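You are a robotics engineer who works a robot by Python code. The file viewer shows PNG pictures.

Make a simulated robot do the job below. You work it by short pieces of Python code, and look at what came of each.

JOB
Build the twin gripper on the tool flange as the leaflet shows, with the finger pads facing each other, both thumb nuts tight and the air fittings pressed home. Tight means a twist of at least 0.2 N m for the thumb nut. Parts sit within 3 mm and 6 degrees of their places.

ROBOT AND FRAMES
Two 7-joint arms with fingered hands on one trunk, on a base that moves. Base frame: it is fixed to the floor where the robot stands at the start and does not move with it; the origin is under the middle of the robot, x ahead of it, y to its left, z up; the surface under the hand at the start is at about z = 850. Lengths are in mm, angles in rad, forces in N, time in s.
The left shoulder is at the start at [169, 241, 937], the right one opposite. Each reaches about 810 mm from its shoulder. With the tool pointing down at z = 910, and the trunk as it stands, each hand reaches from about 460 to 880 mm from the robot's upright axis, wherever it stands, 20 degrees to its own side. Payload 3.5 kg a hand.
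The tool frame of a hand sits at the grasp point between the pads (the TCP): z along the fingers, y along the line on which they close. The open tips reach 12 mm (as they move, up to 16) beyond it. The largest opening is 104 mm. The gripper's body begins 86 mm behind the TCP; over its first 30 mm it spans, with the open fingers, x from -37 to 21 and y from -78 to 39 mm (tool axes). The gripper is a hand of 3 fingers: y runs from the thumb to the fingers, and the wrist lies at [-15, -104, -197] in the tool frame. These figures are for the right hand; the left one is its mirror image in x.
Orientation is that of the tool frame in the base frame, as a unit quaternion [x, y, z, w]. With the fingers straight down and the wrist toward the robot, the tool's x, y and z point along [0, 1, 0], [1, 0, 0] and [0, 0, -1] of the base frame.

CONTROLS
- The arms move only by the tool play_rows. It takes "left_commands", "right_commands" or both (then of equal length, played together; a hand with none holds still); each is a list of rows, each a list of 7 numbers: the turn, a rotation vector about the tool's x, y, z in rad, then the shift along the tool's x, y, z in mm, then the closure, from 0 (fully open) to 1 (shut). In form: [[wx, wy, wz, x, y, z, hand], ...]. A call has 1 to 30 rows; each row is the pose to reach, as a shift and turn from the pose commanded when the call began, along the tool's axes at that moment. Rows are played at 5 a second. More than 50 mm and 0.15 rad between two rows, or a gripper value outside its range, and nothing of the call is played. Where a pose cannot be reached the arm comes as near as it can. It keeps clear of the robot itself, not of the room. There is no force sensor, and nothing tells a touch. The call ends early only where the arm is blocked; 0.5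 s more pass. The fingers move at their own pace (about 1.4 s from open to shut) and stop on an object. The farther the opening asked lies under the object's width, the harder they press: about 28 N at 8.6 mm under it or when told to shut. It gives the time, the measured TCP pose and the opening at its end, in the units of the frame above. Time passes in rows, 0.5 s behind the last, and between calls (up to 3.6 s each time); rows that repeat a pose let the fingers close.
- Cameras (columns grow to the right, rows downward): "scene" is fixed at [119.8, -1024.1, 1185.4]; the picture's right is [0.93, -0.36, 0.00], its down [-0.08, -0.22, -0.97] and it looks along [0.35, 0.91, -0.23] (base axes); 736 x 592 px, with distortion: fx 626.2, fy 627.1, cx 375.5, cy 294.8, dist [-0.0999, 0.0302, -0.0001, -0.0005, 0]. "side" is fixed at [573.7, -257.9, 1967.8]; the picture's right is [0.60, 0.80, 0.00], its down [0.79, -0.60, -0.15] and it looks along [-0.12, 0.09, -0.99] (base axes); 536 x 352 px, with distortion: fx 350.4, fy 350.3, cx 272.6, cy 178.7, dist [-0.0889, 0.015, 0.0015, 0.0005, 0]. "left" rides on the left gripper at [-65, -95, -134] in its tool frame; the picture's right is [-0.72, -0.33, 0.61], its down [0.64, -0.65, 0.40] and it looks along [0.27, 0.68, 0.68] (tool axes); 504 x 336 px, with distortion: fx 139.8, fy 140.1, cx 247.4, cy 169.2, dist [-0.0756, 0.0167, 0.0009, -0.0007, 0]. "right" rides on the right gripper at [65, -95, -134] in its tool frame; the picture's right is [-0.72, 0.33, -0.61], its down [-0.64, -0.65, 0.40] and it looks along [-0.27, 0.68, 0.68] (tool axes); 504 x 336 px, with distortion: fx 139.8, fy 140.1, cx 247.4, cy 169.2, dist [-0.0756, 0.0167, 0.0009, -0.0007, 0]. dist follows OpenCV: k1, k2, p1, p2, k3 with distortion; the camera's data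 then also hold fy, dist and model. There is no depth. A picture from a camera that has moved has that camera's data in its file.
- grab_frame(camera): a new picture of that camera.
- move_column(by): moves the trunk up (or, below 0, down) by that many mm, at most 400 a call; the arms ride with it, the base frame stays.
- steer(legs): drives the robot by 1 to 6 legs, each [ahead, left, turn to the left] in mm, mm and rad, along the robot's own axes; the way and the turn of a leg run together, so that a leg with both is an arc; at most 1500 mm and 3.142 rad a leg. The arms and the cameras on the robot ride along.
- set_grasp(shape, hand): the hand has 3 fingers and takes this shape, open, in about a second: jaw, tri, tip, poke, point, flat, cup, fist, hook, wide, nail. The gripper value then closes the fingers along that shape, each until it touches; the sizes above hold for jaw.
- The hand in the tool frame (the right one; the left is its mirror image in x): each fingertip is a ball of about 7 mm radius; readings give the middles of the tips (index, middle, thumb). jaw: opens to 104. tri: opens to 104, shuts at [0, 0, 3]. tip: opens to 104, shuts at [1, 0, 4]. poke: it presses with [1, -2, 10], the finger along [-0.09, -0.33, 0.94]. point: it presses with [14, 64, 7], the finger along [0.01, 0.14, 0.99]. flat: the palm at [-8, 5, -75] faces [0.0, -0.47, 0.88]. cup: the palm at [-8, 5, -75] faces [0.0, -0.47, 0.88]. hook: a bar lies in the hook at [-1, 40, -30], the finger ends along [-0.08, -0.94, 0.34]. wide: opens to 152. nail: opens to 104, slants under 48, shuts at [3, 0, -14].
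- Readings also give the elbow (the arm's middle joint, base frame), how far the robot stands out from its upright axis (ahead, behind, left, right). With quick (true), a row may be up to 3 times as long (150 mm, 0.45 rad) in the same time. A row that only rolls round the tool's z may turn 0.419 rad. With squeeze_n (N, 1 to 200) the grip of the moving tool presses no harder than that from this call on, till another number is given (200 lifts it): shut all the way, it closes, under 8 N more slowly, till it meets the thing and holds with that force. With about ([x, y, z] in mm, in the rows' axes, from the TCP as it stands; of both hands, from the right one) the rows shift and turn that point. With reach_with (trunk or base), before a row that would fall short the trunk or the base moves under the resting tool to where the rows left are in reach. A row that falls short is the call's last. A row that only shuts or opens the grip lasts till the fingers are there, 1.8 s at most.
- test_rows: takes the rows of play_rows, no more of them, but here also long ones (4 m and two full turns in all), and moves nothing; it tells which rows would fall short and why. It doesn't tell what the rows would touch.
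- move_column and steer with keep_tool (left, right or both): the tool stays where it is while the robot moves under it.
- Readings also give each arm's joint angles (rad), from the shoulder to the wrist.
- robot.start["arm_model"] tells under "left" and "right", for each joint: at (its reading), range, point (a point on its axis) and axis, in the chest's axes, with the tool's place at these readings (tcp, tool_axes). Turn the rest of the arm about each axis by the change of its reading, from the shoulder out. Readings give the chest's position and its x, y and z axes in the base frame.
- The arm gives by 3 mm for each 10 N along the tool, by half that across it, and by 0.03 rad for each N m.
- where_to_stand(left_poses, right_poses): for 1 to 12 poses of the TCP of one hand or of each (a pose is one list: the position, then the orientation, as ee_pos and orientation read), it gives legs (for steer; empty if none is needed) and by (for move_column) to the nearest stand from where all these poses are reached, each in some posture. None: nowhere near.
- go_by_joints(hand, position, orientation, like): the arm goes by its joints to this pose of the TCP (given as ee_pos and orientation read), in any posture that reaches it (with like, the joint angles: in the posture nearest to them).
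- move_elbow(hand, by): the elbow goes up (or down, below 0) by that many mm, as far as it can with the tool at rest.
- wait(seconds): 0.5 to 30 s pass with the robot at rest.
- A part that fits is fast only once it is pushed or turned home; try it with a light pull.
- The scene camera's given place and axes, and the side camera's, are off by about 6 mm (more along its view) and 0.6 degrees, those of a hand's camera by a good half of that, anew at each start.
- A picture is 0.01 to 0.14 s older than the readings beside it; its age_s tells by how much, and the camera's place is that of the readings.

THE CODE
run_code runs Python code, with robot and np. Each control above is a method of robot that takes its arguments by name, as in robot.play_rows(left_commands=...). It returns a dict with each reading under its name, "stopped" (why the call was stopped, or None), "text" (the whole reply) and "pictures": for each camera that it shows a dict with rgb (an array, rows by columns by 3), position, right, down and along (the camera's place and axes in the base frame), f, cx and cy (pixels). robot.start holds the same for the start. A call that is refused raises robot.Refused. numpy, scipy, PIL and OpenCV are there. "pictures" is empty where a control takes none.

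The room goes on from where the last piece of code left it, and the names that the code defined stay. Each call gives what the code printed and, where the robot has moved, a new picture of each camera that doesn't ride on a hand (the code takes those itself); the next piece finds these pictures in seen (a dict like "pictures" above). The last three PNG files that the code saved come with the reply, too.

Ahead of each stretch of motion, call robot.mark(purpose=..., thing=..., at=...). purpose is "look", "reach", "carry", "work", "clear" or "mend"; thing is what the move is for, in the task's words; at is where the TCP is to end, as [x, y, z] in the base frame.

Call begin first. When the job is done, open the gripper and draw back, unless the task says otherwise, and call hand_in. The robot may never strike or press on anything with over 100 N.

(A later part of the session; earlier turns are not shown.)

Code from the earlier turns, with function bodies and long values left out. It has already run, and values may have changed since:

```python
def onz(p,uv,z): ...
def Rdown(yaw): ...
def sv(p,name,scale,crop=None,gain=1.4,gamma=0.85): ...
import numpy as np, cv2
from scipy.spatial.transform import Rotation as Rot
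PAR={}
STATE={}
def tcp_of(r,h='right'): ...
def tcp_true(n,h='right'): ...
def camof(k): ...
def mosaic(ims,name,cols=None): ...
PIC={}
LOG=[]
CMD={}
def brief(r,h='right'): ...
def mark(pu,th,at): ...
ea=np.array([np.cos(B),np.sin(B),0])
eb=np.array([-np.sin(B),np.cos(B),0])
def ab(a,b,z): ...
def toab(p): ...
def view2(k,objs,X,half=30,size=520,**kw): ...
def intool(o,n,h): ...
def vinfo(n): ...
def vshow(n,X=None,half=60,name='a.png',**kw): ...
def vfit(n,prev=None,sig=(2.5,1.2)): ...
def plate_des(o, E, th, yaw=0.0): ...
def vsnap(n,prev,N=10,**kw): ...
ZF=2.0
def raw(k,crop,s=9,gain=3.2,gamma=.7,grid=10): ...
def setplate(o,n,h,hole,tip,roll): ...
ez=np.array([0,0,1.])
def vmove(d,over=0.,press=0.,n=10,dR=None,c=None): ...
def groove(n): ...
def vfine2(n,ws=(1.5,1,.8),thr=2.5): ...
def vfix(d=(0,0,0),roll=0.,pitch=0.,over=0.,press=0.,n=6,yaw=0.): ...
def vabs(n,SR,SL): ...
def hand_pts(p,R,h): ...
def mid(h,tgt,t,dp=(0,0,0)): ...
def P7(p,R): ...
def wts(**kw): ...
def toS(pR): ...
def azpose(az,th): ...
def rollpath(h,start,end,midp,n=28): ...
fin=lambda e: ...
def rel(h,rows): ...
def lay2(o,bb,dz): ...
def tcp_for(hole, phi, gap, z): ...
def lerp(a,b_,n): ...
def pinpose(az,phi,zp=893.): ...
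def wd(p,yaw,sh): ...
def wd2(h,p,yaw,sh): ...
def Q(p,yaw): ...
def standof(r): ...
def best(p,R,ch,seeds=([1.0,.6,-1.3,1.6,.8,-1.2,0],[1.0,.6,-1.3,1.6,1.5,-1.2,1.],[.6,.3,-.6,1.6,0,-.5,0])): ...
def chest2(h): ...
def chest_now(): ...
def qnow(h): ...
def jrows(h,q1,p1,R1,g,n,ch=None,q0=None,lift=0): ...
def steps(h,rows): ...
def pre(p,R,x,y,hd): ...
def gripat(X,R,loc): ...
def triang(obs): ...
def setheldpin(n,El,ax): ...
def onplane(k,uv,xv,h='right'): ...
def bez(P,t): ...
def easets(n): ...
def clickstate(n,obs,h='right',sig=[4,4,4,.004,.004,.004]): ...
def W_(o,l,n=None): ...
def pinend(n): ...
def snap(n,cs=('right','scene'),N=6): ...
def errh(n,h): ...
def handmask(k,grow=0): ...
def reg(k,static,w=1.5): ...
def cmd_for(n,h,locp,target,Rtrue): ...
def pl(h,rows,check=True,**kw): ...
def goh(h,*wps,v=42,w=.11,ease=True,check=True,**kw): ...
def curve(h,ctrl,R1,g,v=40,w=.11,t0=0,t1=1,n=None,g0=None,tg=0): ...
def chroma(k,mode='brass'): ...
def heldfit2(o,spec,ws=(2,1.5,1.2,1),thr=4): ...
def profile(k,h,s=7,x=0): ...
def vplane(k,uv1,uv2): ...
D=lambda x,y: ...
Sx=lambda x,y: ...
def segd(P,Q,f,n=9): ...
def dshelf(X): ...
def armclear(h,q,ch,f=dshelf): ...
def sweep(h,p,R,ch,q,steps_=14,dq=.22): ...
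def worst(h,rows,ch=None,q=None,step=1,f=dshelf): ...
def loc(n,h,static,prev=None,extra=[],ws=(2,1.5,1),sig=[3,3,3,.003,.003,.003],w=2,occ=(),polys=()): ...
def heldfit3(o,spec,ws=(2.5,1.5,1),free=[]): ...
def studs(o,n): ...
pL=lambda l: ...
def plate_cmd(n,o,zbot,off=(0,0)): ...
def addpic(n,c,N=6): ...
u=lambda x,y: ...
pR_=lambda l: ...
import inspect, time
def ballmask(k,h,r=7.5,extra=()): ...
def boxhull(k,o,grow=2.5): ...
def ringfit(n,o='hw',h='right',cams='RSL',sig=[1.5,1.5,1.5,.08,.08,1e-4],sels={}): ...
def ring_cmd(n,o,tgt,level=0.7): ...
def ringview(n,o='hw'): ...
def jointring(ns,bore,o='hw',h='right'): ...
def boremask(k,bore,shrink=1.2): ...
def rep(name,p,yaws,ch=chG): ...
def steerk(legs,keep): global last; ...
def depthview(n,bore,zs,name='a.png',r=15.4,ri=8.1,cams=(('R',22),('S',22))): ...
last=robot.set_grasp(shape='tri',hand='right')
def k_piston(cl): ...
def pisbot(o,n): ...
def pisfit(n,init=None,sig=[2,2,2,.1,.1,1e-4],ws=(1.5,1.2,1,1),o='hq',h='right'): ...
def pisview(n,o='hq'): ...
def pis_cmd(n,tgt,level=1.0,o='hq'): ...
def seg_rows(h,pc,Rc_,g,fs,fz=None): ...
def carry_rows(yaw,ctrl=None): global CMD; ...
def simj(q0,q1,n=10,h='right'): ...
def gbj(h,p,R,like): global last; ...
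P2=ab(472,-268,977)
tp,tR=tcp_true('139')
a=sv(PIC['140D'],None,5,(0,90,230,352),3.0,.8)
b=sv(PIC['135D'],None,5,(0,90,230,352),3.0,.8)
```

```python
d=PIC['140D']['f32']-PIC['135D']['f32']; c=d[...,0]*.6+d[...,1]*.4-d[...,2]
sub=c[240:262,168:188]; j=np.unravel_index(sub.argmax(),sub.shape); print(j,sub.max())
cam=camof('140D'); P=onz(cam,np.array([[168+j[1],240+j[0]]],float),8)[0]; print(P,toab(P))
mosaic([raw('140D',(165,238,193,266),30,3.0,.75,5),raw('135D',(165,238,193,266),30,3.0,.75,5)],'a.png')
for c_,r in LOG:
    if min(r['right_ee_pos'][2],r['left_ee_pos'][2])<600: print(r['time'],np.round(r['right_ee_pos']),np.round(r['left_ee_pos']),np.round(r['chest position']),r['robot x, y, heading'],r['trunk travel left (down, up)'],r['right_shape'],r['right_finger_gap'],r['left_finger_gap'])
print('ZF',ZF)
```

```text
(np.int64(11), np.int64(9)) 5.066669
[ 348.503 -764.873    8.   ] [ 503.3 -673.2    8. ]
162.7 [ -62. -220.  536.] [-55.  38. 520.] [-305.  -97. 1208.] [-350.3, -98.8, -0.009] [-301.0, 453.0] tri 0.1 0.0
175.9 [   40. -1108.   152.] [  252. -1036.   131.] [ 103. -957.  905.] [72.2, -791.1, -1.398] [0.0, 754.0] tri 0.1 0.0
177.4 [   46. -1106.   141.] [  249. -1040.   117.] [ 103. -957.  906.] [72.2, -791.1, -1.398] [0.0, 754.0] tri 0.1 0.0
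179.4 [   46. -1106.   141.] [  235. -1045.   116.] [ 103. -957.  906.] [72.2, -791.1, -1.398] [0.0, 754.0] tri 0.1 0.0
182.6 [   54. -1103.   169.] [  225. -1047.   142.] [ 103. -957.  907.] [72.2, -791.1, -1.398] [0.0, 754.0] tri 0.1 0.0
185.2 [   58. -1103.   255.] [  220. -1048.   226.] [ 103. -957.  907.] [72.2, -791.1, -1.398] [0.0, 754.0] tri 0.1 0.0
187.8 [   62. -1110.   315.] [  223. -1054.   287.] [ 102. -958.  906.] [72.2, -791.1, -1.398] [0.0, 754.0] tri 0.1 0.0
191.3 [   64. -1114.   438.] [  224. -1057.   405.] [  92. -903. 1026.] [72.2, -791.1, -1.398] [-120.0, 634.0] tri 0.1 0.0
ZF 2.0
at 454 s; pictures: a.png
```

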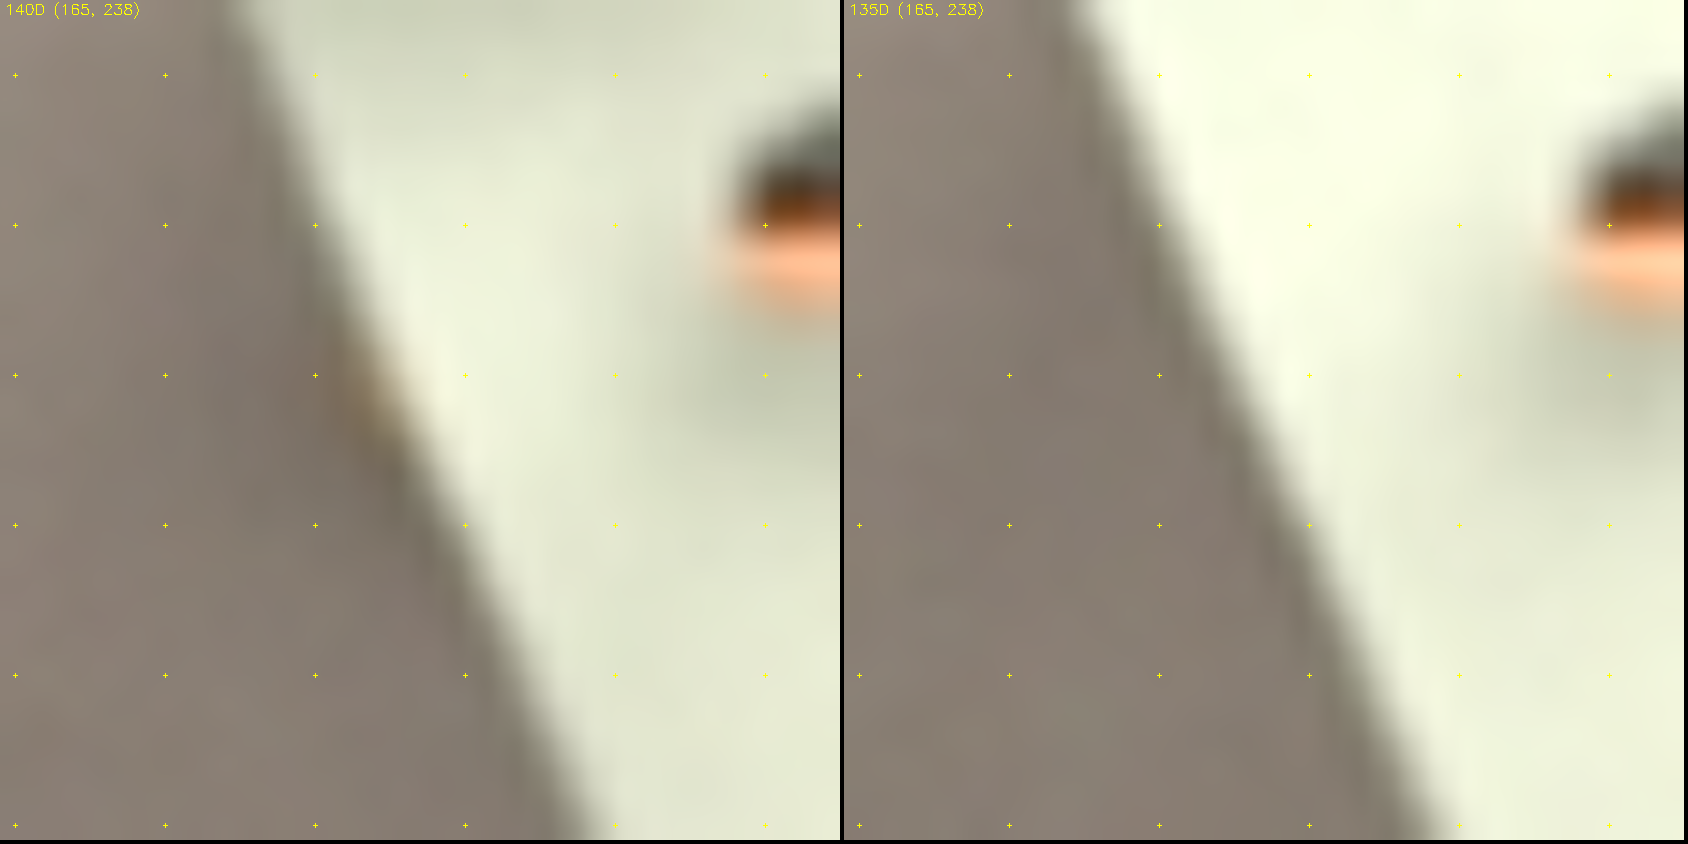

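```python
for c_,r in LOG:
    if 78<r['time']<258:
        def d_(h):
            p,R=tcp_of(r,h); return '%s %s g%.0f z%s y%s'%(r[h+'_shape'],toab(p).round(0).astype(int).tolist(),r[h+'_finger_gap'],(R[:,2]@np.array([ea,eb,ez]).T).round(2).tolist(),(R[:,1]@np.array([ea,eb,ez]).T).round(2).tolist())
        print(r['time'],'R',d_('right'),'| L',d_('left'),'|',toab(np.r_[r['robot x, y, heading'][:2],0])[:2].round(0).tolist(),r['robot x, y, heading'][2],round(r['chest position'][2]))
print([(n,STATE[n]['r']['time'],''.join(k[len(n):] for k in PIC if k[:len(n)]==n and len(k)==len(n)+1 and not k[-1].isdigit())) for n in STATE if 'r' in STATE[n] and 72<STATE[n]['r']['time']<260])
```

```text
3.0, -100.0] -0.001 1196
112.4 R jaw [608, -87, 910] g22 z[0.0, 0.0, -1.0] y[0.01, 1.0, 0.0] | L tri [406, 64, 1042] g41 z[0.21, -0.98, -0.0] y[0.0, 0.0, -1.0] | [3.0, -100.0] -0.001 1196
114.5 R jaw [610, -94, 930] g0 z[0.0, 0.0, -1.0] y[0.57, 0.82, 0.0] | L tri [406, 64, 1042] g41 z[0.22, -0.98, 0.0] y[0.0, -0.0, -1.0] | [3.0, -100.0] -0.001 1194
117.5 R tip [612, -99, 887] g37 z[-0.0, 0.01, -1.0] y[0.99, 0.12, -0.0] | L tri [406, 64, 1042] g41 z[0.21, -0.98, 0.0] y[0.0, 0.0, -1.0] | [3.0, -100.0] -0.001 1193
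118.6 R tip [611, -100, 865] g37 z[-0.0, 0.01, -1.0] y[0.99, 0.13, -0.0] | L tri [406, 64, 1042] g41 z[0.21, -0.98, 0.0] y[0.0, 0.0, -1.0] | [3.0, -100.0] -0.001 1198
120.1 R tip [612, -100, 865] g20 z[-0.0, 0.01, -1.0] y[0.99, 0.13, -0.0] | L tri [406, 64, 1042] g41 z[0.21, -0.98, -0.0] y[0.0, 0.0, -1.0] | [3.0, -100.0] -0.001 1198
124.6 R tip [437, -83, 1021] g15 z[-0.0, 0.0, -1.0] y[-0.21, 0.98, 0.0] | L tri [406, 64, 1042] g41 z[0.21, -0.98, -0.0] y[0.0, 0.0, -1.0] | [3.0, -100.0] -0.001 1195
126.9 R tip [437, -84, 1021] g15 z[0.0, 0.0, -1.0] y[-0.21, 0.98, 0.0] | L tri [419, 4, 1092] g14 z[0.17, -0.79, -0.59] y[-0.41, 0.49, -0.77] | [3.0, -100.0] -0.001 1201
128.1 R tip [437, -83, 1021] g15 z[0.0, 0.0, -1.0] y[-0.21, 0.98, 0.0] | L tri [425, -18, 1070] g14 z[0.17, -0.79, -0.59] y[-0.4, 0.49, -0.77] | [3.0, -100.0] -0.001 1208
129.5 R tip [438, -83, 1021] g15 z[0.0, 0.0, -1.0] y[-0.21, 0.98, 0.0] | L tri [424, -19, 1069] g0 z[0.17, -0.79, -0.59] y[-0.4, 0.49, -0.77] | [3.0, -100.0] -0.001 1208
131.6 R tip [446, -122, 1084] g35 z[0.0, 0.0, -1.0] y[-0.21, 0.98, 0.0] | L tri [424, -19, 1069] g0 z[0.17, -0.79, -0.59] y[-0.41, 0.49, -0.77] | [3.0, -100.0] -0.001 1205
138.2 R tri [482, -487, 854] g25 z[-0.01, 1.0, 0.0] y[0.01, 0.0, -1.0] | L tri [425, -18, 1070] g0 z[0.17, -0.79, -0.59] y[-0.4, 0.49, -0.77] | [3.0, -100.0] -0.001 1206
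140.8 R tri [497, -442, 849] g32 z[-0.02, 0.88, -0.48] y[0.01, -0.48, -0.88] | L tri [425, -18, 1070] g0 z[0.17, -0.79, -0.59] y[-0.4, 0.49, -0.77] | [3.0, -100.0] -0.001 1206
142.7 R tri [499, -472, 838] g36 z[-0.02, 0.88, -0.48] y[0.01, -0.48, -0.88] | L tri [425, -18, 1070] g0 z[0.17, -0.79, -0.59] y[-0.41, 0.49, -0.77] | [3.0, -100.0] -0.001 1206
145.0 R tri [498, -454, 852] g24 z[-0.02, 1.0, -0.0] y[0.01, -0.0, -1.0] | L tri [425, -18, 1070] g0 z[0.17, -0.79, -0.59] y[-0.4, 0.49, -0.77] | [3.0, -100.0] -0.001 1206
147.0 R tri [498, -456, 852] g1 z[-0.01, 1.0, -0.0] y[0.0, -0.0, -1.0] | L tri [425, -18, 1070] g0 z[0.17, -0.79, -0.59] y[-0.41, 0.49, -0.77] | [3.0, -100.0] -0.001 1206
150.0 R tri [498, -441, 971] g0 z[-0.02, 0.9, -0.43] y[0.01, -0.43, -0.9] | L tri [425, -19, 1070] g0 z[0.17, -0.79, -0.59] y[-0.41, 0.49, -0.77] | [3.0, -100.0] -0.001 1207
160.7 R tri [38, -213, 618] g0 z[-0.11, 0.49, -0.86] y[0.18, -0.85, -0.5] | L tri [-19, 39, 600] g0 z[0.13, -0.63, -0.77] y[-0.16, 0.75, -0.64] | [-321.0, -171.0] -0.009 1208
162.7 R tri [-14, -228, 536] g0 z[-0.1, 0.49, -0.87] y[0.18, -0.85, -0.5] | L tri [-62, 25, 520] g0 z[0.13, -0.63, -0.77] y[-0.16, 0.75, -0.64] | [-321.0, -171.0] -0.009 1208
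175.9 R tri [274, -1074, 152] g0 z[0.38, 0.24, -0.89] y[-0.76, -0.47, -0.45] | L tri [467, -958, 131] g0 z[-0.53, -0.34, -0.78] y[0.71, 0.33, -0.62] | [239.0, -758.0] -1.398 905
177.4 R tri [281, -1071, 141] g0 z[0.37, 0.24, -0.9] y[-0.77, -0.47, -0.44] | L tri [464, -963, 117] g0 z[-0.53, -0.34, -0.78] y[0.7, 0.34, -0.63] | [239.0, -758.0] -1.398 906
179.4 R tri [281, -1071, 141] g0 z[0.37, 0.24, -0.9] y[-0.77, -0.47, -0.44] | L tri [452, -971, 116] g0 z[-0.53, -0.34, -0.78] y[0.7, 0.34, -0.63] | [239.0, -758.0] -1.398 906
182.6 R tri [288, -1066, 169] g0 z[0.36, 0.24, -0.9] y[-0.77, -0.47, -0.43] | L tri [443, -975, 142] g0 z[-0.54, -0.33, -0.78] y[0.7, 0.35, -0.63] | [239.0, -758.0] -1.398 907
185.2 R tri [291, -1065, 255] g0 z[0.36, 0.24, -0.9] y[-0.77, -0.47, -0.43] | L tri [438, -978, 226] g0 z[-0.53, -0.33, -0.78] y[0.7, 0.35, -0.63] | [239.0, -758.0] -1.398 907
187.8 R tri [297, -1071, 315] g0 z[0.34, 0.28, -0.9] y[-0.78, -0.44, -0.44] | L tri [443, -982, 287] g0 z[-0.55, -0.3, -0.78] y[0.68, 0.38, -0.63] | [239.0, -758.0] -1.398 906
191.3 R tri [300, -1075, 438] g0 z[0.33, 0.31, -0.89] y[-0.79, -0.43, -0.44] | L tri [444, -985, 405] g0 z[-0.57, -0.27, -0.78] y[0.64, 0.44, -0.63] | [239.0, -758.0] -1.398 1026
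196.1 R tri [304, -1079, 688] g0 z[0.31, 0.34, -0.89] y[-0.8, -0.42, -0.44] | L tri [446, -990, 655] g0 z[-0.58, -0.24, -0.77] y[0.61, 0.49, -0.62] | [239.0, -758.0] -1.398 1275
203.5 R tri [295, -1068, 1136] g0 z[0.36, 0.26, -0.9] y[-0.77, -0.45, -0.44] | L tri [438, -980, 1107] g0 z[-0.55, -0.31, -0.78] y[0.64, 0.44, -0.63] | [239.0, -758.0] -1.398 1655
210.8 R tri [460, -338, 1136] g0 z[0.01, 0.45, -0.89] y[-0.15, -0.88, -0.44] | L tri [485, -172, 1105] g0 z[-0.13, -0.61, -0.78] y[0.06, 0.78, -0.62] | [75.0, -189.0] -0.52 1654
214.6 R tri [455, -336, 1007] g0 z[0.04, 0.44, -0.9] y[-0.14, -0.89, -0.44] | L tri [480, -171, 974] g0 z[-0.1, -0.62, -0.78] y[0.08, 0.77, -0.63] | [75.0, -189.0] -0.52 1549
216.0 R tri [453, -349, 995] g0 z[0.04, 0.44, -0.9] y[-0.14, -0.89, -0.44] | L tri [479, -169, 971] g0 z[-0.1, -0.62, -0.78] y[0.08, 0.77, -0.63] | [75.0, -189.0] -0.52 1549
217.8 R tri [452, -357, 994] g0 z[0.04, 0.44, -0.9] y[-0.14, -0.89, -0.44] | L tri [482, -161, 970] g0 z[-0.1, -0.62, -0.78] y[0.08, 0.77, -0.63] | [75.0, -189.0] -0.52 1549
219.8 R tri [448, -362, 992] g0 z[0.04, 0.44, -0.9] y[-0.14, -0.89, -0.44] | L tri [483, -153, 964] g0 z[-0.1, -0.62, -0.78] y[0.08, 0.77, -0.63] | [75.0, -189.0] -0.52 1549
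221.9 R tri [446, -375, 1036] g0 z[0.04, 0.44, -0.9] y[-0.14, -0.89, -0.44] | L tri [487, -139, 1010] g0 z[-0.1, -0.62, -0.78] y[0.08, 0.77, -0.63] | [75.0, -189.0] -0.52 1549
224.3 R tri [435, -413, 1155] g0 z[0.04, 0.44, -0.9] y[-0.14, -0.89, -0.44] | L tri [494, -119, 1128] g0 z[-0.1, -0.62, -0.78] y[0.08, 0.77, -0.63] | [75.0, -189.0] -0.52 1547
230.9 R tri [458, -260, 1119] g0 z[-0.26, -0.39, -0.88] y[0.5, 0.73, -0.47] | L tri [438, 31, 1120] g0 z[-0.39, 0.25, -0.89] y[0.73, -0.5, -0.46] | [37.0, -178.0] -0.12 1549
235.4 R tri [540, -251, 1092] g0 z[0.95, -0.05, -0.29] y[-0.3, -0.15, -0.94] | L tri [539, -71, 1097] g0 z[0.88, -0.07, -0.47] y[-0.47, -0.17, -0.86] | [37.0, -178.0] -0.12 1548
238.6 R tri [531, -253, 1017] g0 z[0.9, -0.03, -0.44] y[-0.12, 0.94, -0.31] | L tri [536, -73, 1027] g0 z[0.91, 0.0, -0.41] y[-0.41, 0.01, -0.91] | [37.0, -178.0] -0.12 1548
244.4 R tri [544, -247, 874] g11 z[0.81, -0.0, -0.58] y[-0.58, 0.0, -0.81] | L tri [542, -72, 875] g12 z[0.81, -0.02, -0.58] y[-0.58, -0.02, -0.81] | [37.0, -178.0] -0.12 1434
245.9 R tri [505, -249, 992] g12 z[0.81, -0.0, -0.58] y[-0.58, -0.0, -0.81] | L tri [504, -69, 994] g12 z[0.81, -0.01, -0.58] y[-0.58, -0.01, -0.81] | [37.0, -178.0] -0.12 1434
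251.2 R tri [307, -510, 942] g12 z[0.0, -0.0, -1.0] y[0.51, 0.86, 0.0] | L tri [456, 146, 1028] g12 z[-0.0, -0.02, -1.0] y[1.0, -0.01, -0.0] | [37.0, -178.0] -0.12 1434
[('25', 74.4, 'RS'), ('26', 78.2, 'RS'), ('27', 80.2, 'RS'), ('28', 81.5, 'RS'), ('29', 84.4, 'RS'), ('30', 85.7, 'RS'), ('31', 88.0, 'RS'), ('32', 92.3, 'RS'), ('33', 94.7, 'RSD'), ('34', 98.5, 'RS'), ('35', 101.3, 'RS'), ('36', 108.2, 'RSL'), ('37', 109.6, 'RS'), ('38', 112.4, 'RS'), ('39', 117.5, 'RS'), ('40', 118.6, 'RS'), ('41', 120.1, 'RS'), ('42', 124.6, 'RSL'), ('43', 126.9, 'RSL'), ('44', 128.1, 'RSL'), ('45', 129.5, 'RSL'), ('46', 131.6, 'RSL'), ('47', 138.2, 'RSL'), ('48', 140.8, 'RS'), ('49', 142.7, 'RS'), ('50', 145.0, 'RS'), ('51', 150.0, 'RSLD'), ('52', 160.7, 'RLD'), ('53', 169.3, 'RL'), ('54', 173.4, 'RL'), ('55', 175.9, 'RL'), ('56', 177.4, 'RL'), ('57', 179.4, 'RL'), ('58', 182.6, 'RL'), ('59', 185.2, 'RL'), ('60', 189.8, 'RL'), ('61', 194.9, 'RL'), ('62', 201.2, 'RL'), ('63', 208.3, 'RL'), ('64', 212.6, 'RL'), ('65', 216.0, 'RL'), ('66', 217.8, 'RLS'), ('67', 219.8, 'RL'), ('68', 221.9, 'RL'), ('69', 235.4, 'RLS'), ('70', 240.6, 'RLS'), ('71', 244.4, 'RLS'), ('72', 245.9, 'RLSD'), ('73', 259.0, 'RSD')]
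at 454 s; pictures: none, as the robot has not moved
```

```python
for c_,r in LOG:
    if 72<r['time']<113: print(r['time'],'R',d_('right'),'| L',d_('left'))
ims=[sv(PIC[k],None,1.25,None,1.6,.8) for k in('45L','50R','52R','55R','57L','59L')]; mosaic(ims,'a.png',3)
ims=[sv(PIC[k],None,2.2,c,1.8,.8) for k,c in(('41S',(380,230,660,430)),('45S',(230,130,510,330)),('47S',(300,330,580,530)),('50S',(300,330,580,530)),('51S',(300,230,580,430)),('71S',(330,260,610,460)))]; mosaic(ims,'b.png',3)
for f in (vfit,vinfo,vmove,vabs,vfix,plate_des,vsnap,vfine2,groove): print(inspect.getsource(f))
```

```text
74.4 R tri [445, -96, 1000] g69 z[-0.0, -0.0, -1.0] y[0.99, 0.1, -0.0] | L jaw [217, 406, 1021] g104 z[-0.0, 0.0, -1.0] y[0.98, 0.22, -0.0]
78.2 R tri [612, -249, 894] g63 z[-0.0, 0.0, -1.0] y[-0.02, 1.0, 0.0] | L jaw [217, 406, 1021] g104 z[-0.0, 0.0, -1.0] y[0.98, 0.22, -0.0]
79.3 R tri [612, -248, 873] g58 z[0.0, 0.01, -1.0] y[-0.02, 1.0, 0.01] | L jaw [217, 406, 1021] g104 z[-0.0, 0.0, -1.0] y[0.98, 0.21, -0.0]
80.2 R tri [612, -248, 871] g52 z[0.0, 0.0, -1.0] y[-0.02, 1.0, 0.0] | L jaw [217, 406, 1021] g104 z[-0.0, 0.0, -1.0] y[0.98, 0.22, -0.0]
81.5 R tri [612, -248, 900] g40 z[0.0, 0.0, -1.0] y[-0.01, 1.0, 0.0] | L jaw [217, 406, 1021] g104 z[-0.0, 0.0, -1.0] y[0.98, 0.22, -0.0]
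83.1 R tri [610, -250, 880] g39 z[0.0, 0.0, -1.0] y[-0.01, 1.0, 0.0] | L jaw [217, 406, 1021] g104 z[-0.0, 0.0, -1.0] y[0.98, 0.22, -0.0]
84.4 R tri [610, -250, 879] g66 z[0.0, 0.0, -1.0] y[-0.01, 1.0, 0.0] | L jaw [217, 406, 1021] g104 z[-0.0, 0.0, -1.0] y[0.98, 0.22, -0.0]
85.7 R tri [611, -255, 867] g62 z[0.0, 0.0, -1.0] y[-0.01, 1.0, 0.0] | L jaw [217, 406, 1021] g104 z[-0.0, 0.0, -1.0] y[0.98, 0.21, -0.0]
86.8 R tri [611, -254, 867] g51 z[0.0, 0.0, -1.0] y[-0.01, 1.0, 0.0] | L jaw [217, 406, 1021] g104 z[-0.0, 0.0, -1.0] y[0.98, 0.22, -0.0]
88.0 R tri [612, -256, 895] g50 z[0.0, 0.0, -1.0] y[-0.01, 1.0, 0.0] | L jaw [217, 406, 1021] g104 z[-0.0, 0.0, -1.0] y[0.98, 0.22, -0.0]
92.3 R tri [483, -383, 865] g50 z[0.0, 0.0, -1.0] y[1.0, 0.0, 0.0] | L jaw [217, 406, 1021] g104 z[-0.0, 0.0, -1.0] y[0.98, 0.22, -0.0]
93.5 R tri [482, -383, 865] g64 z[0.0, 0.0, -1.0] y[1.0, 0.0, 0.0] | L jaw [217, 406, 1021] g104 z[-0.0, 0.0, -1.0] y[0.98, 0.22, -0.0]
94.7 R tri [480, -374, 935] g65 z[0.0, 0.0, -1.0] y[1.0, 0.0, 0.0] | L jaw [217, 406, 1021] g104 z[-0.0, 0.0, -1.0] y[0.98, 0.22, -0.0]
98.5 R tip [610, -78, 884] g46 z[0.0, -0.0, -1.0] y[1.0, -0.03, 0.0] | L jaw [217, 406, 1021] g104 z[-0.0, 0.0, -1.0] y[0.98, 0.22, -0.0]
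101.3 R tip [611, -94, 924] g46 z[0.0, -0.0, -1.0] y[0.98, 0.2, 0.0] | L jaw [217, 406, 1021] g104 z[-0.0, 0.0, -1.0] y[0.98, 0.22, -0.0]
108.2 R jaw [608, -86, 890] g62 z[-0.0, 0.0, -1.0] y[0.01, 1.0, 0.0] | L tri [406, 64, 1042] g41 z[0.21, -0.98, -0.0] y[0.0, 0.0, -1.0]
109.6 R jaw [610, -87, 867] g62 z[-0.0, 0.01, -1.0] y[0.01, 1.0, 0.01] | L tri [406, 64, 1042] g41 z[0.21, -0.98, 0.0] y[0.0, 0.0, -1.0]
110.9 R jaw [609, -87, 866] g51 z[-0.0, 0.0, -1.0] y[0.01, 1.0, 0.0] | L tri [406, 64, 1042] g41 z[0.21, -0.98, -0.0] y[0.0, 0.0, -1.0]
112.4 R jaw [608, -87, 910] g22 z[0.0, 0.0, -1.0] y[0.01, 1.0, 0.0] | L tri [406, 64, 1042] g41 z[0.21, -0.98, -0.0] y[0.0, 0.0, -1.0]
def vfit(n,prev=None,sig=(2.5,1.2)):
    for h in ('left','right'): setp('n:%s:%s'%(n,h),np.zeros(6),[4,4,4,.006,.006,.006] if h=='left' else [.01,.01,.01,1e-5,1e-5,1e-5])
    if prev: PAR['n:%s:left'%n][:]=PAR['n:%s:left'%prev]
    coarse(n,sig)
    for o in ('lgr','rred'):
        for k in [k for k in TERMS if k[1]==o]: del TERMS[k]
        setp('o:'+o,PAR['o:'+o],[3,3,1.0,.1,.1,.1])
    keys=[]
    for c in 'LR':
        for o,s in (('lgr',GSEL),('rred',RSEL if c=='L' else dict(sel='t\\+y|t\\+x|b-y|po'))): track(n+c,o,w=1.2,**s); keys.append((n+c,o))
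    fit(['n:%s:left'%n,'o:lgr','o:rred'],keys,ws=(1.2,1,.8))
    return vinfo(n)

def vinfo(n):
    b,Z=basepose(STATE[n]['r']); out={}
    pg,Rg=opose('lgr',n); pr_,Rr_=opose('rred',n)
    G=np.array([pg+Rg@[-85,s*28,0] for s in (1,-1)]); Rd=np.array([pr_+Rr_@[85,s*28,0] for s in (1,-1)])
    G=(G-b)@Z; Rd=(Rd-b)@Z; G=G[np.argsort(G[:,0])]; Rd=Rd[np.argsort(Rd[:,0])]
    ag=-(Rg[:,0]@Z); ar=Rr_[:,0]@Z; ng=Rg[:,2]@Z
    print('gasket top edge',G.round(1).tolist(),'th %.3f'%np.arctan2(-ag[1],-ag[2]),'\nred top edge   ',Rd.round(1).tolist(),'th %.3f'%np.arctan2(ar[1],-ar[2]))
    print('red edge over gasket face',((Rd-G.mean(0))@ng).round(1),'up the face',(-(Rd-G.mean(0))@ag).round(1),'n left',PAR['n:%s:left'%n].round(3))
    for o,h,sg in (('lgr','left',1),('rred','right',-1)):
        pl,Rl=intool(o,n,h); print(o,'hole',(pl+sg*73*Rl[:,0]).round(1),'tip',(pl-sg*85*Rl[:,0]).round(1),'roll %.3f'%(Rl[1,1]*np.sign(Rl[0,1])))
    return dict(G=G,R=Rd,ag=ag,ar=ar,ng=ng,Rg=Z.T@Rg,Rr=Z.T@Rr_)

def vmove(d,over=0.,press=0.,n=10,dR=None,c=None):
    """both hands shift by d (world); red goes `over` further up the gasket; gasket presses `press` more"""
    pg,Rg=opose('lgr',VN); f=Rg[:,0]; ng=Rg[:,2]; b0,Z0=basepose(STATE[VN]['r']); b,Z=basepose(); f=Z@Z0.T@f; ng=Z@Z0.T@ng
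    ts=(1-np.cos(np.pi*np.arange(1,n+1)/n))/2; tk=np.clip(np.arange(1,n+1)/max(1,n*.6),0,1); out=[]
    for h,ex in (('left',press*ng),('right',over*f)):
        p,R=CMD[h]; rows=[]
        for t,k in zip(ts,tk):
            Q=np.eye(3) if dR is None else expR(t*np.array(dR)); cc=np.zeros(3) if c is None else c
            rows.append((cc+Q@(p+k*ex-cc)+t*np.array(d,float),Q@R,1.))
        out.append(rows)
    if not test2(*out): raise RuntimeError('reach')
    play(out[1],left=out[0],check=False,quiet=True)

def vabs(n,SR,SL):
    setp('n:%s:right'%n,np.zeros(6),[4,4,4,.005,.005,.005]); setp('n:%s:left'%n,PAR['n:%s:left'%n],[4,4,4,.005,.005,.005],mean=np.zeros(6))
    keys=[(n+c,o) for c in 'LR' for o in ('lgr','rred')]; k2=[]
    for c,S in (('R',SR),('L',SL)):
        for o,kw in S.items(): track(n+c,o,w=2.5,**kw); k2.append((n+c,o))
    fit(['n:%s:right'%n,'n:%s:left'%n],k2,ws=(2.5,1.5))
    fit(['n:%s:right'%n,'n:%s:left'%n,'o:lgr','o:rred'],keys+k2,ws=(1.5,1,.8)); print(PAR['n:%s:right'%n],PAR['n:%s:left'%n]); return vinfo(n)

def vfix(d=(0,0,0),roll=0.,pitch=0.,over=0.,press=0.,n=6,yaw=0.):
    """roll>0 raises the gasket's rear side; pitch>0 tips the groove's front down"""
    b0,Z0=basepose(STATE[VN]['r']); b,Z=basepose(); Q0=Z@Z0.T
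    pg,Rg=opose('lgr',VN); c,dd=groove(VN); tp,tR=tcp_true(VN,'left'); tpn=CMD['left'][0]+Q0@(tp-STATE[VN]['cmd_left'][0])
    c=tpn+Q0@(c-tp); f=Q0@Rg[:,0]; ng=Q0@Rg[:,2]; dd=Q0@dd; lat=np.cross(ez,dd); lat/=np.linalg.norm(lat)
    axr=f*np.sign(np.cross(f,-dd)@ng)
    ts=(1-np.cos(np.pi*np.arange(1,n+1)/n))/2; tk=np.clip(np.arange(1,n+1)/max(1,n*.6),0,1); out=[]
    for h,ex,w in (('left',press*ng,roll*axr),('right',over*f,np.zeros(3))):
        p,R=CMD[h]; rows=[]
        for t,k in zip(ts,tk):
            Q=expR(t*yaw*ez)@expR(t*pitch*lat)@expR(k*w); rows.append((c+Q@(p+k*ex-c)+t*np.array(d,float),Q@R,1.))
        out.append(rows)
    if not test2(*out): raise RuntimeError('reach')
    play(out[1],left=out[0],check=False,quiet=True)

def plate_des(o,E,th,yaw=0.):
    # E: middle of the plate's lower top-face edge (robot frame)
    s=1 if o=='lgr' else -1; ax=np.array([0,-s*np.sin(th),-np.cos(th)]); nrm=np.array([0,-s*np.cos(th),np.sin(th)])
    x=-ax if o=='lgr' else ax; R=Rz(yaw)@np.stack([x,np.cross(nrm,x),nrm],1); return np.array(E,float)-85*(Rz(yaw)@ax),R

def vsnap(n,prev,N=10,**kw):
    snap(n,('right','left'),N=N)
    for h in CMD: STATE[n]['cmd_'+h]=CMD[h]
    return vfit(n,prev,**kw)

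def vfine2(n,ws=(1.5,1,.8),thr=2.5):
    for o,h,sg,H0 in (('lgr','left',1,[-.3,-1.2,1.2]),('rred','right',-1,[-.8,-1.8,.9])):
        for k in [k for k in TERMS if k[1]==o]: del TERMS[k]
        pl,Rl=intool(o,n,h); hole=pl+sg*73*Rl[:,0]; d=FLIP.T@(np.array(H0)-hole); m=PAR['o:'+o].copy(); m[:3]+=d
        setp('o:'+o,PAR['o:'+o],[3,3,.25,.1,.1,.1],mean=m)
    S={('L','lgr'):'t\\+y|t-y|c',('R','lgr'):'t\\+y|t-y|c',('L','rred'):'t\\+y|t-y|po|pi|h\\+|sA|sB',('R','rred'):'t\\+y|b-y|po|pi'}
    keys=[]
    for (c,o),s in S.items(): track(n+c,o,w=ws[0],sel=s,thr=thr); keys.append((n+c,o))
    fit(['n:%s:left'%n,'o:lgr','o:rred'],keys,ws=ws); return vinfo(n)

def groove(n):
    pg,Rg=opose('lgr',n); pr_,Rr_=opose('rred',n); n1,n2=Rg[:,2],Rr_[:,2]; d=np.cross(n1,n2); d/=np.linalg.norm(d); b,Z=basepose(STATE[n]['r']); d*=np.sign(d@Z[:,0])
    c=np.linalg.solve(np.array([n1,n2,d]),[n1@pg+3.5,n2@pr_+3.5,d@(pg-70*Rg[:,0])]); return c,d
at 454 s; pictures: a.png, b.png
```

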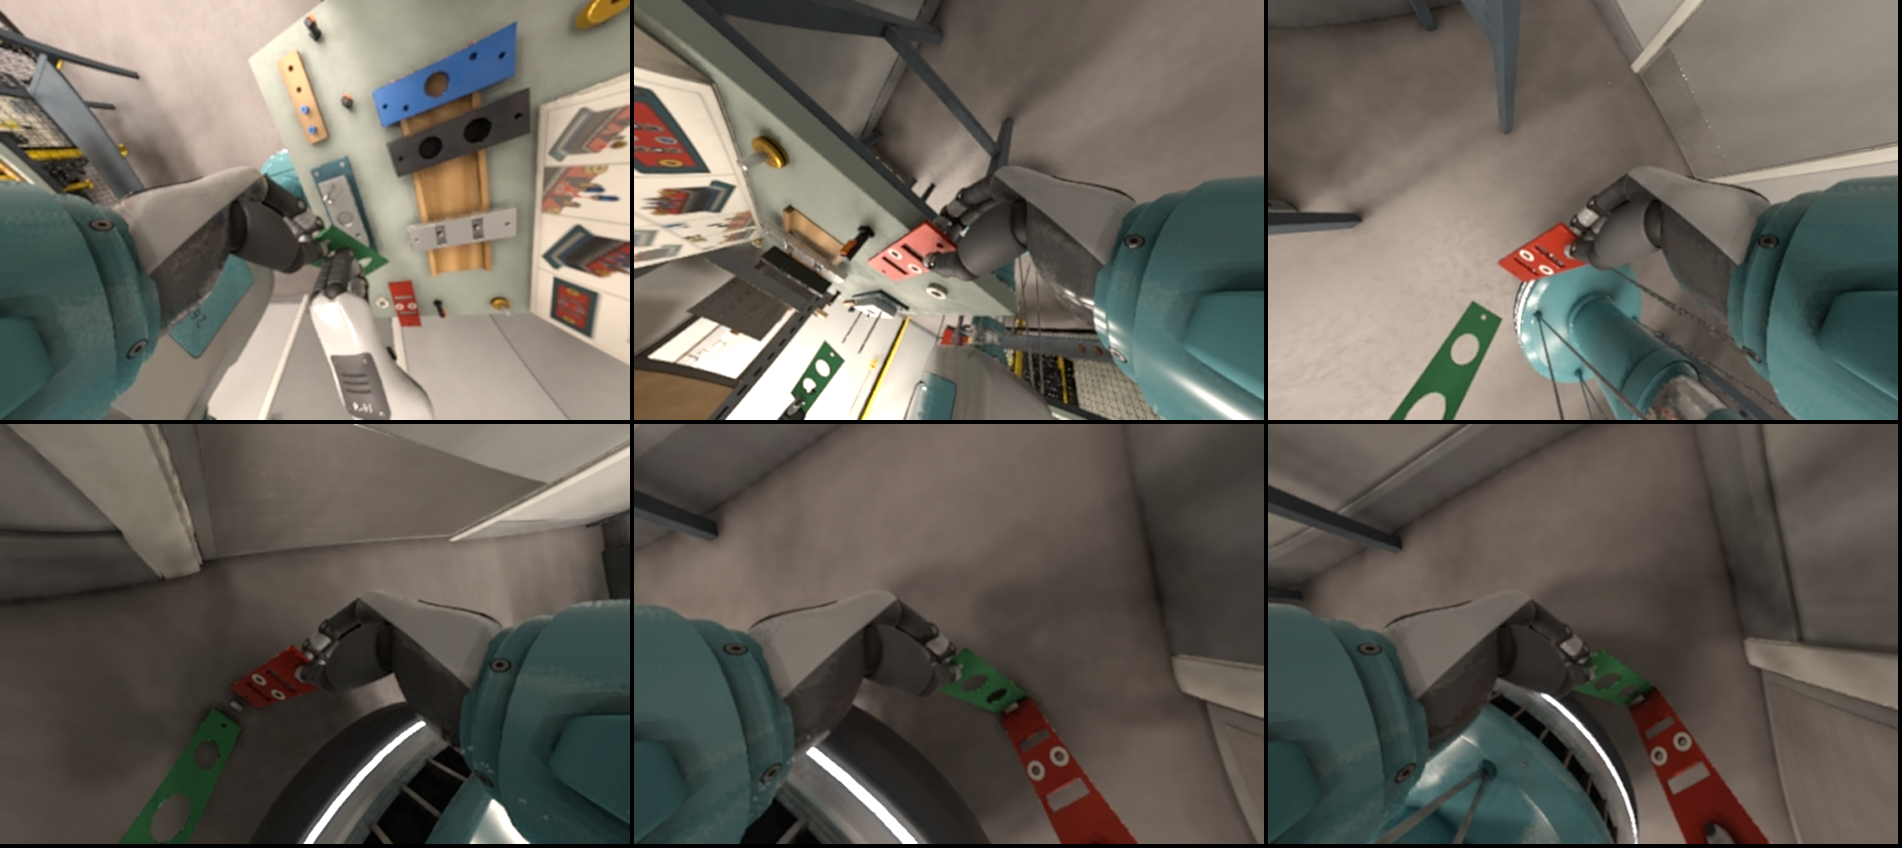

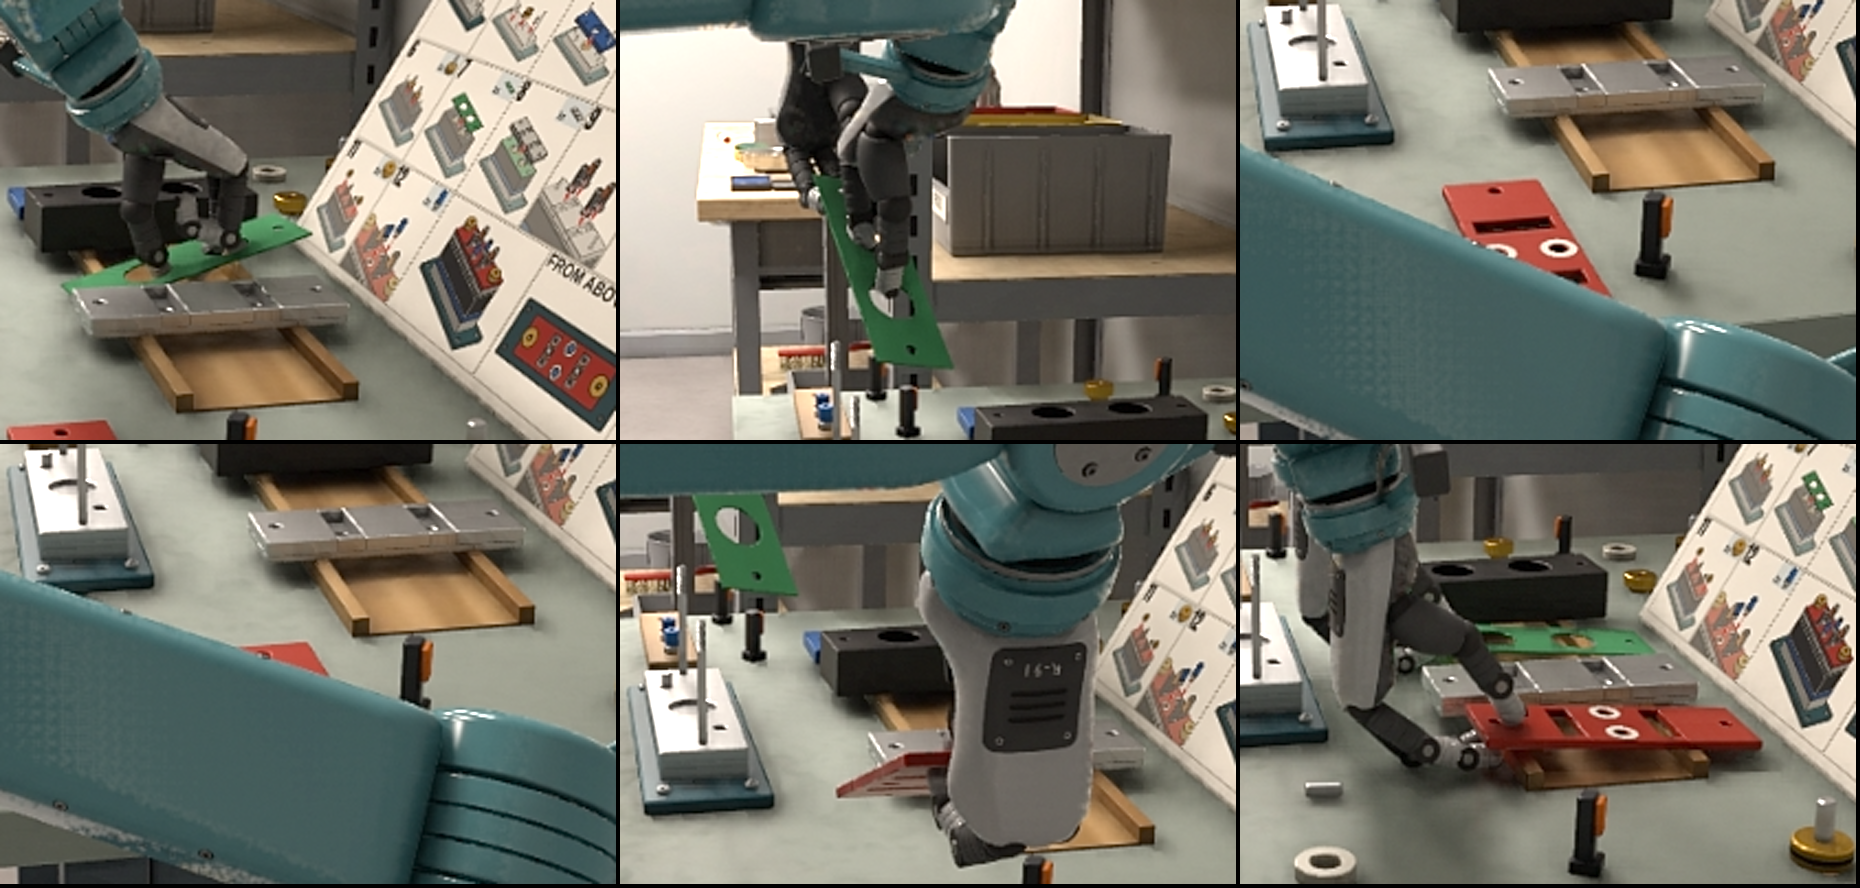

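```python
for o,h in (('lgr','left'),('rred','right')):
    pl_,Rl=intool(o,'71',h); print(o,pl_.round(1),Rl.round(2).tolist())
ims=[view2(k,[],tcp_true(k[:-1],'right')[0],half=(110,70),size=950,gain=2,lines=False) for k in('69S','70S','71S','72S')]; mosaic(ims,'a.png',2)
```

```text
lgr [ -2.  -18.5  70.4] [[0.0, 1.0, -0.02], [0.22, -0.02, -0.98], [-0.98, -0.0, -0.22]]
rred [-39.4  -3.3  70.7] [[-0.31, -0.37, -0.88], [-0.09, 0.93, -0.36], [0.95, -0.03, -0.32]]
at 454 s; pictures: a.png
```

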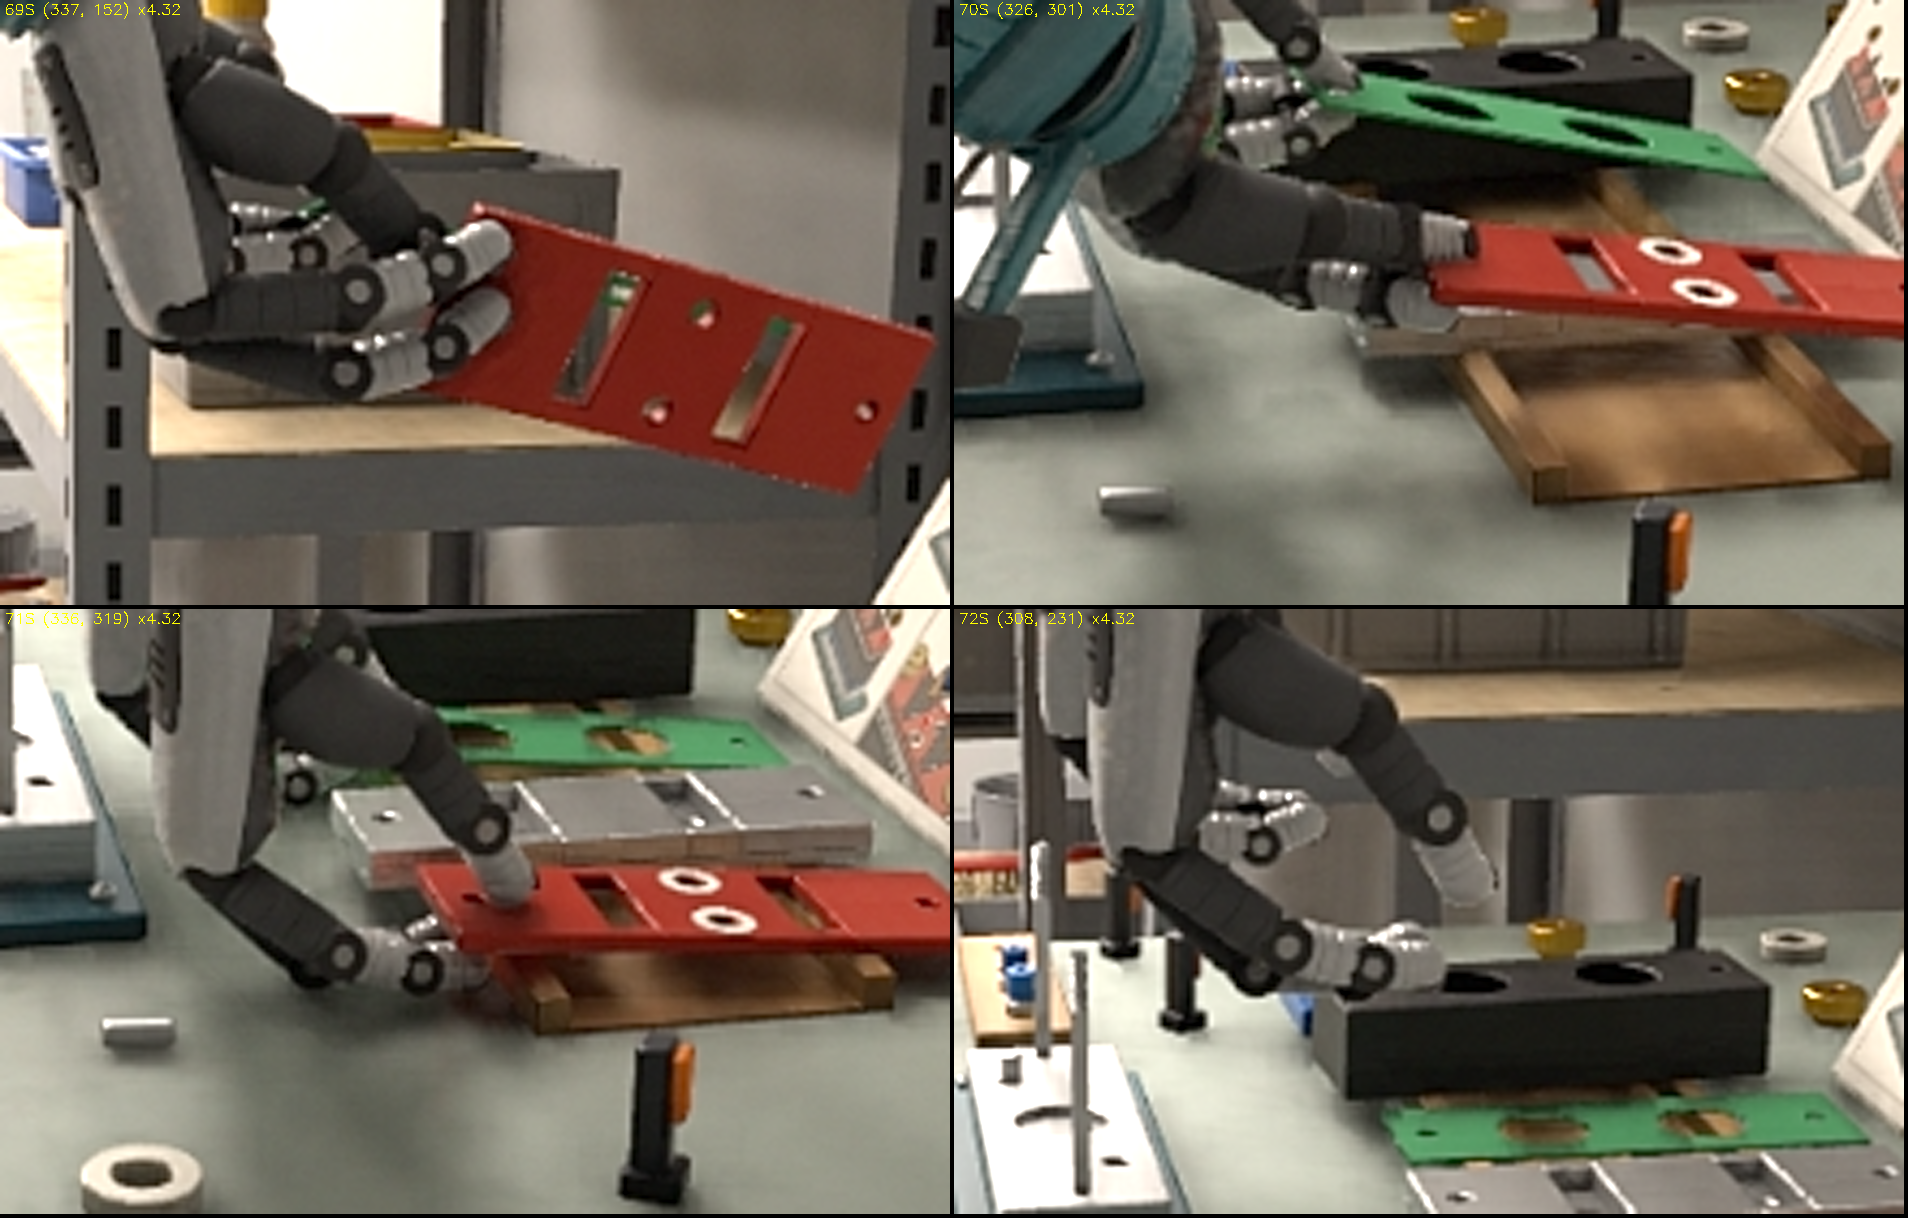

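```python
keep={k:PAR[k].copy() for k in('o:lgr','o:rred')}
setplate('lgr','55','left',[-.3,-1.2,1.2],[0,-38,155],0); setplate('rred','55','right',[-.8,-1.8,.9],[0,-25,157],0)
t0=time.time()
for n,pv in (('55',None),('56','55'),('57','56'),('58','57'),('59','58'),('61','59'),('63','61')):
    print('==',n,STATE[n]['r']['time']); 
    try: vfit(n,pv,sig=(4,2,1.2) if pv is None else (2.5,1.2))
    except Exception as e: print('ERR',e)
    if n in('55','59'): vshow(n,name='a.png' if n=='55' else 'b.png',half=70)
print(time.time()-t0)
```

```text
== 55 175.9
gasket top edge [[260.8, 26.4, 13.1], [316.4, 30.9, 16.9]] th 0.727 
red top edge    [[266.8, -11.4, 17.2], [322.2, -3.0, 17.4]] th 0.502
red edge over gasket face [31.  25.7] up the face [-22.6 -22.6] n left [-0.695  0.784 -0.026 -0.005  0.006 -0.001]
lgr hole [-0.9 -2.2  0.5] tip [  0.9 -10.6 158.3] roll 0.010
rred hole [-0.1 -4.3 -2. ] tip [  3.2 -11.2 155.8] roll 0.013
== 56 177.4
gasket top edge [[264.7, 20.6, 2.4], [320.4, 25.2, 5.5]] th 0.723 
red top edge    [[267.8, 0.7, 8.7], [323.3, 8.5, 9.6]] th 0.554
red edge over gasket face [19.1 15.3] up the face [-8.8 -8.2] n left [-0.743 -0.569  2.838 -0.008  0.005 -0.002]
lgr hole [-1.5 -4.   0.8] tip [  1.6 -10.7 158.6] roll 0.022
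rred hole [-0.7 -2.1 -2.3] tip [  5.1 -18.7 154.7] roll 0.008
== 57 179.4
gasket top edge [[266.8, 5.4, 1.6], [322.5, 11.0, 4.4]] th 0.743 
red top edge    [[267.0, -0.7, 4.8], [322.4, 7.3, 5.6]] th 0.535
red edge over gasket face [6.7 3.5] up the face [-1.7 -1.6] n left [-0.161 -0.141  1.381 -0.003  0.001 -0.006]
lgr hole [ 0.1 -2.2  0.7] tip [  1.  -13.  158.3] roll 0.002
rred hole [-0.6 -2.3  0.4] tip [  4.2 -15.9 157.7] roll 0.005
== 58 182.6
gasket top edge [[263.5, 2.0, 20.8], [319.3, 6.8, 22.9]] th 0.674 
red top edge    [[266.5, 5.7, 31.9], [322.0, 13.0, 32.7]] th 0.526
red edge over gasket face [4.3 1.4] up the face [10.7 11.3] n left [-0.635  0.292  1.027 -0.002  0.001 -0.003]
lgr hole [-0.3 -3.9  0.5] tip [  3.   -3.4 158.5] roll 0.012
rred hole [-1.  -0.8  0.3] tip [  4.9 -13.1 157.7] roll 0.016
== 59 185.2
gasket top edge [[264.3, 3.0, 101.8], [320.1, 7.4, 104.7]] th 0.645 
red top edge    [[267.0, 5.9, 115.3], [322.6, 12.9, 115.8]] th 0.499
red edge over gasket face [5.9 2.4] up the face [12.2 11.9] n left [-0.061  0.788  2.206 -0.001 -0.002 -0.002]
lgr hole [-0.1 -2.6  1.1] tip [  2.2   1.8 159.1] roll 0.026
rred hole [-0.6 -1.2  0.4] tip [  5.3  -9.2 158.1] roll 0.024
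== 61 194.9
gasket top edge [[267.2, 0.1, 530.0], [322.9, 5.9, 528.8]] th 0.658 
red top edge    [[269.8, 5.9, 548.7], [325.3, 12.3, 544.5]] th 0.446
red edge over gasket face [7.2 4.8] up the face [18.2 16.2] n left [-0.318  0.492  2.094 -0.004 -0.005  0.004]
lgr hole [ 0.3 -0.7  4.4] tip [ -1.6   0.9 162.4] roll 0.073
rred hole [ 0.4 -4.1 -0.3] tip [  7.6  -4.8 157.5] roll 0.025
== 63 208.3
gasket top edge [[273.1, -4.0, 983.5], [328.4, 4.4, 985.3]] th 0.667 
red top edge    [[274.7, 5.4, 994.9], [330.0, 14.1, 996.8]] th 0.464
red edge over gasket face [ 0.  -0.2] up the face [14.5 14.8] n left [-1.258 -1.153  2.06   0.009 -0.002 -0.005]
lgr hole [-0.5 -1.4  0.3] tip [ -6.2  -3.2 158.2] roll 0.066
rred hole [ 0.7 -4.3  0.4] tip [ 11.5  -5.1 158.1] roll -0.027
30.148066520690918
at 454 s; pictures: a.png, b.png
```

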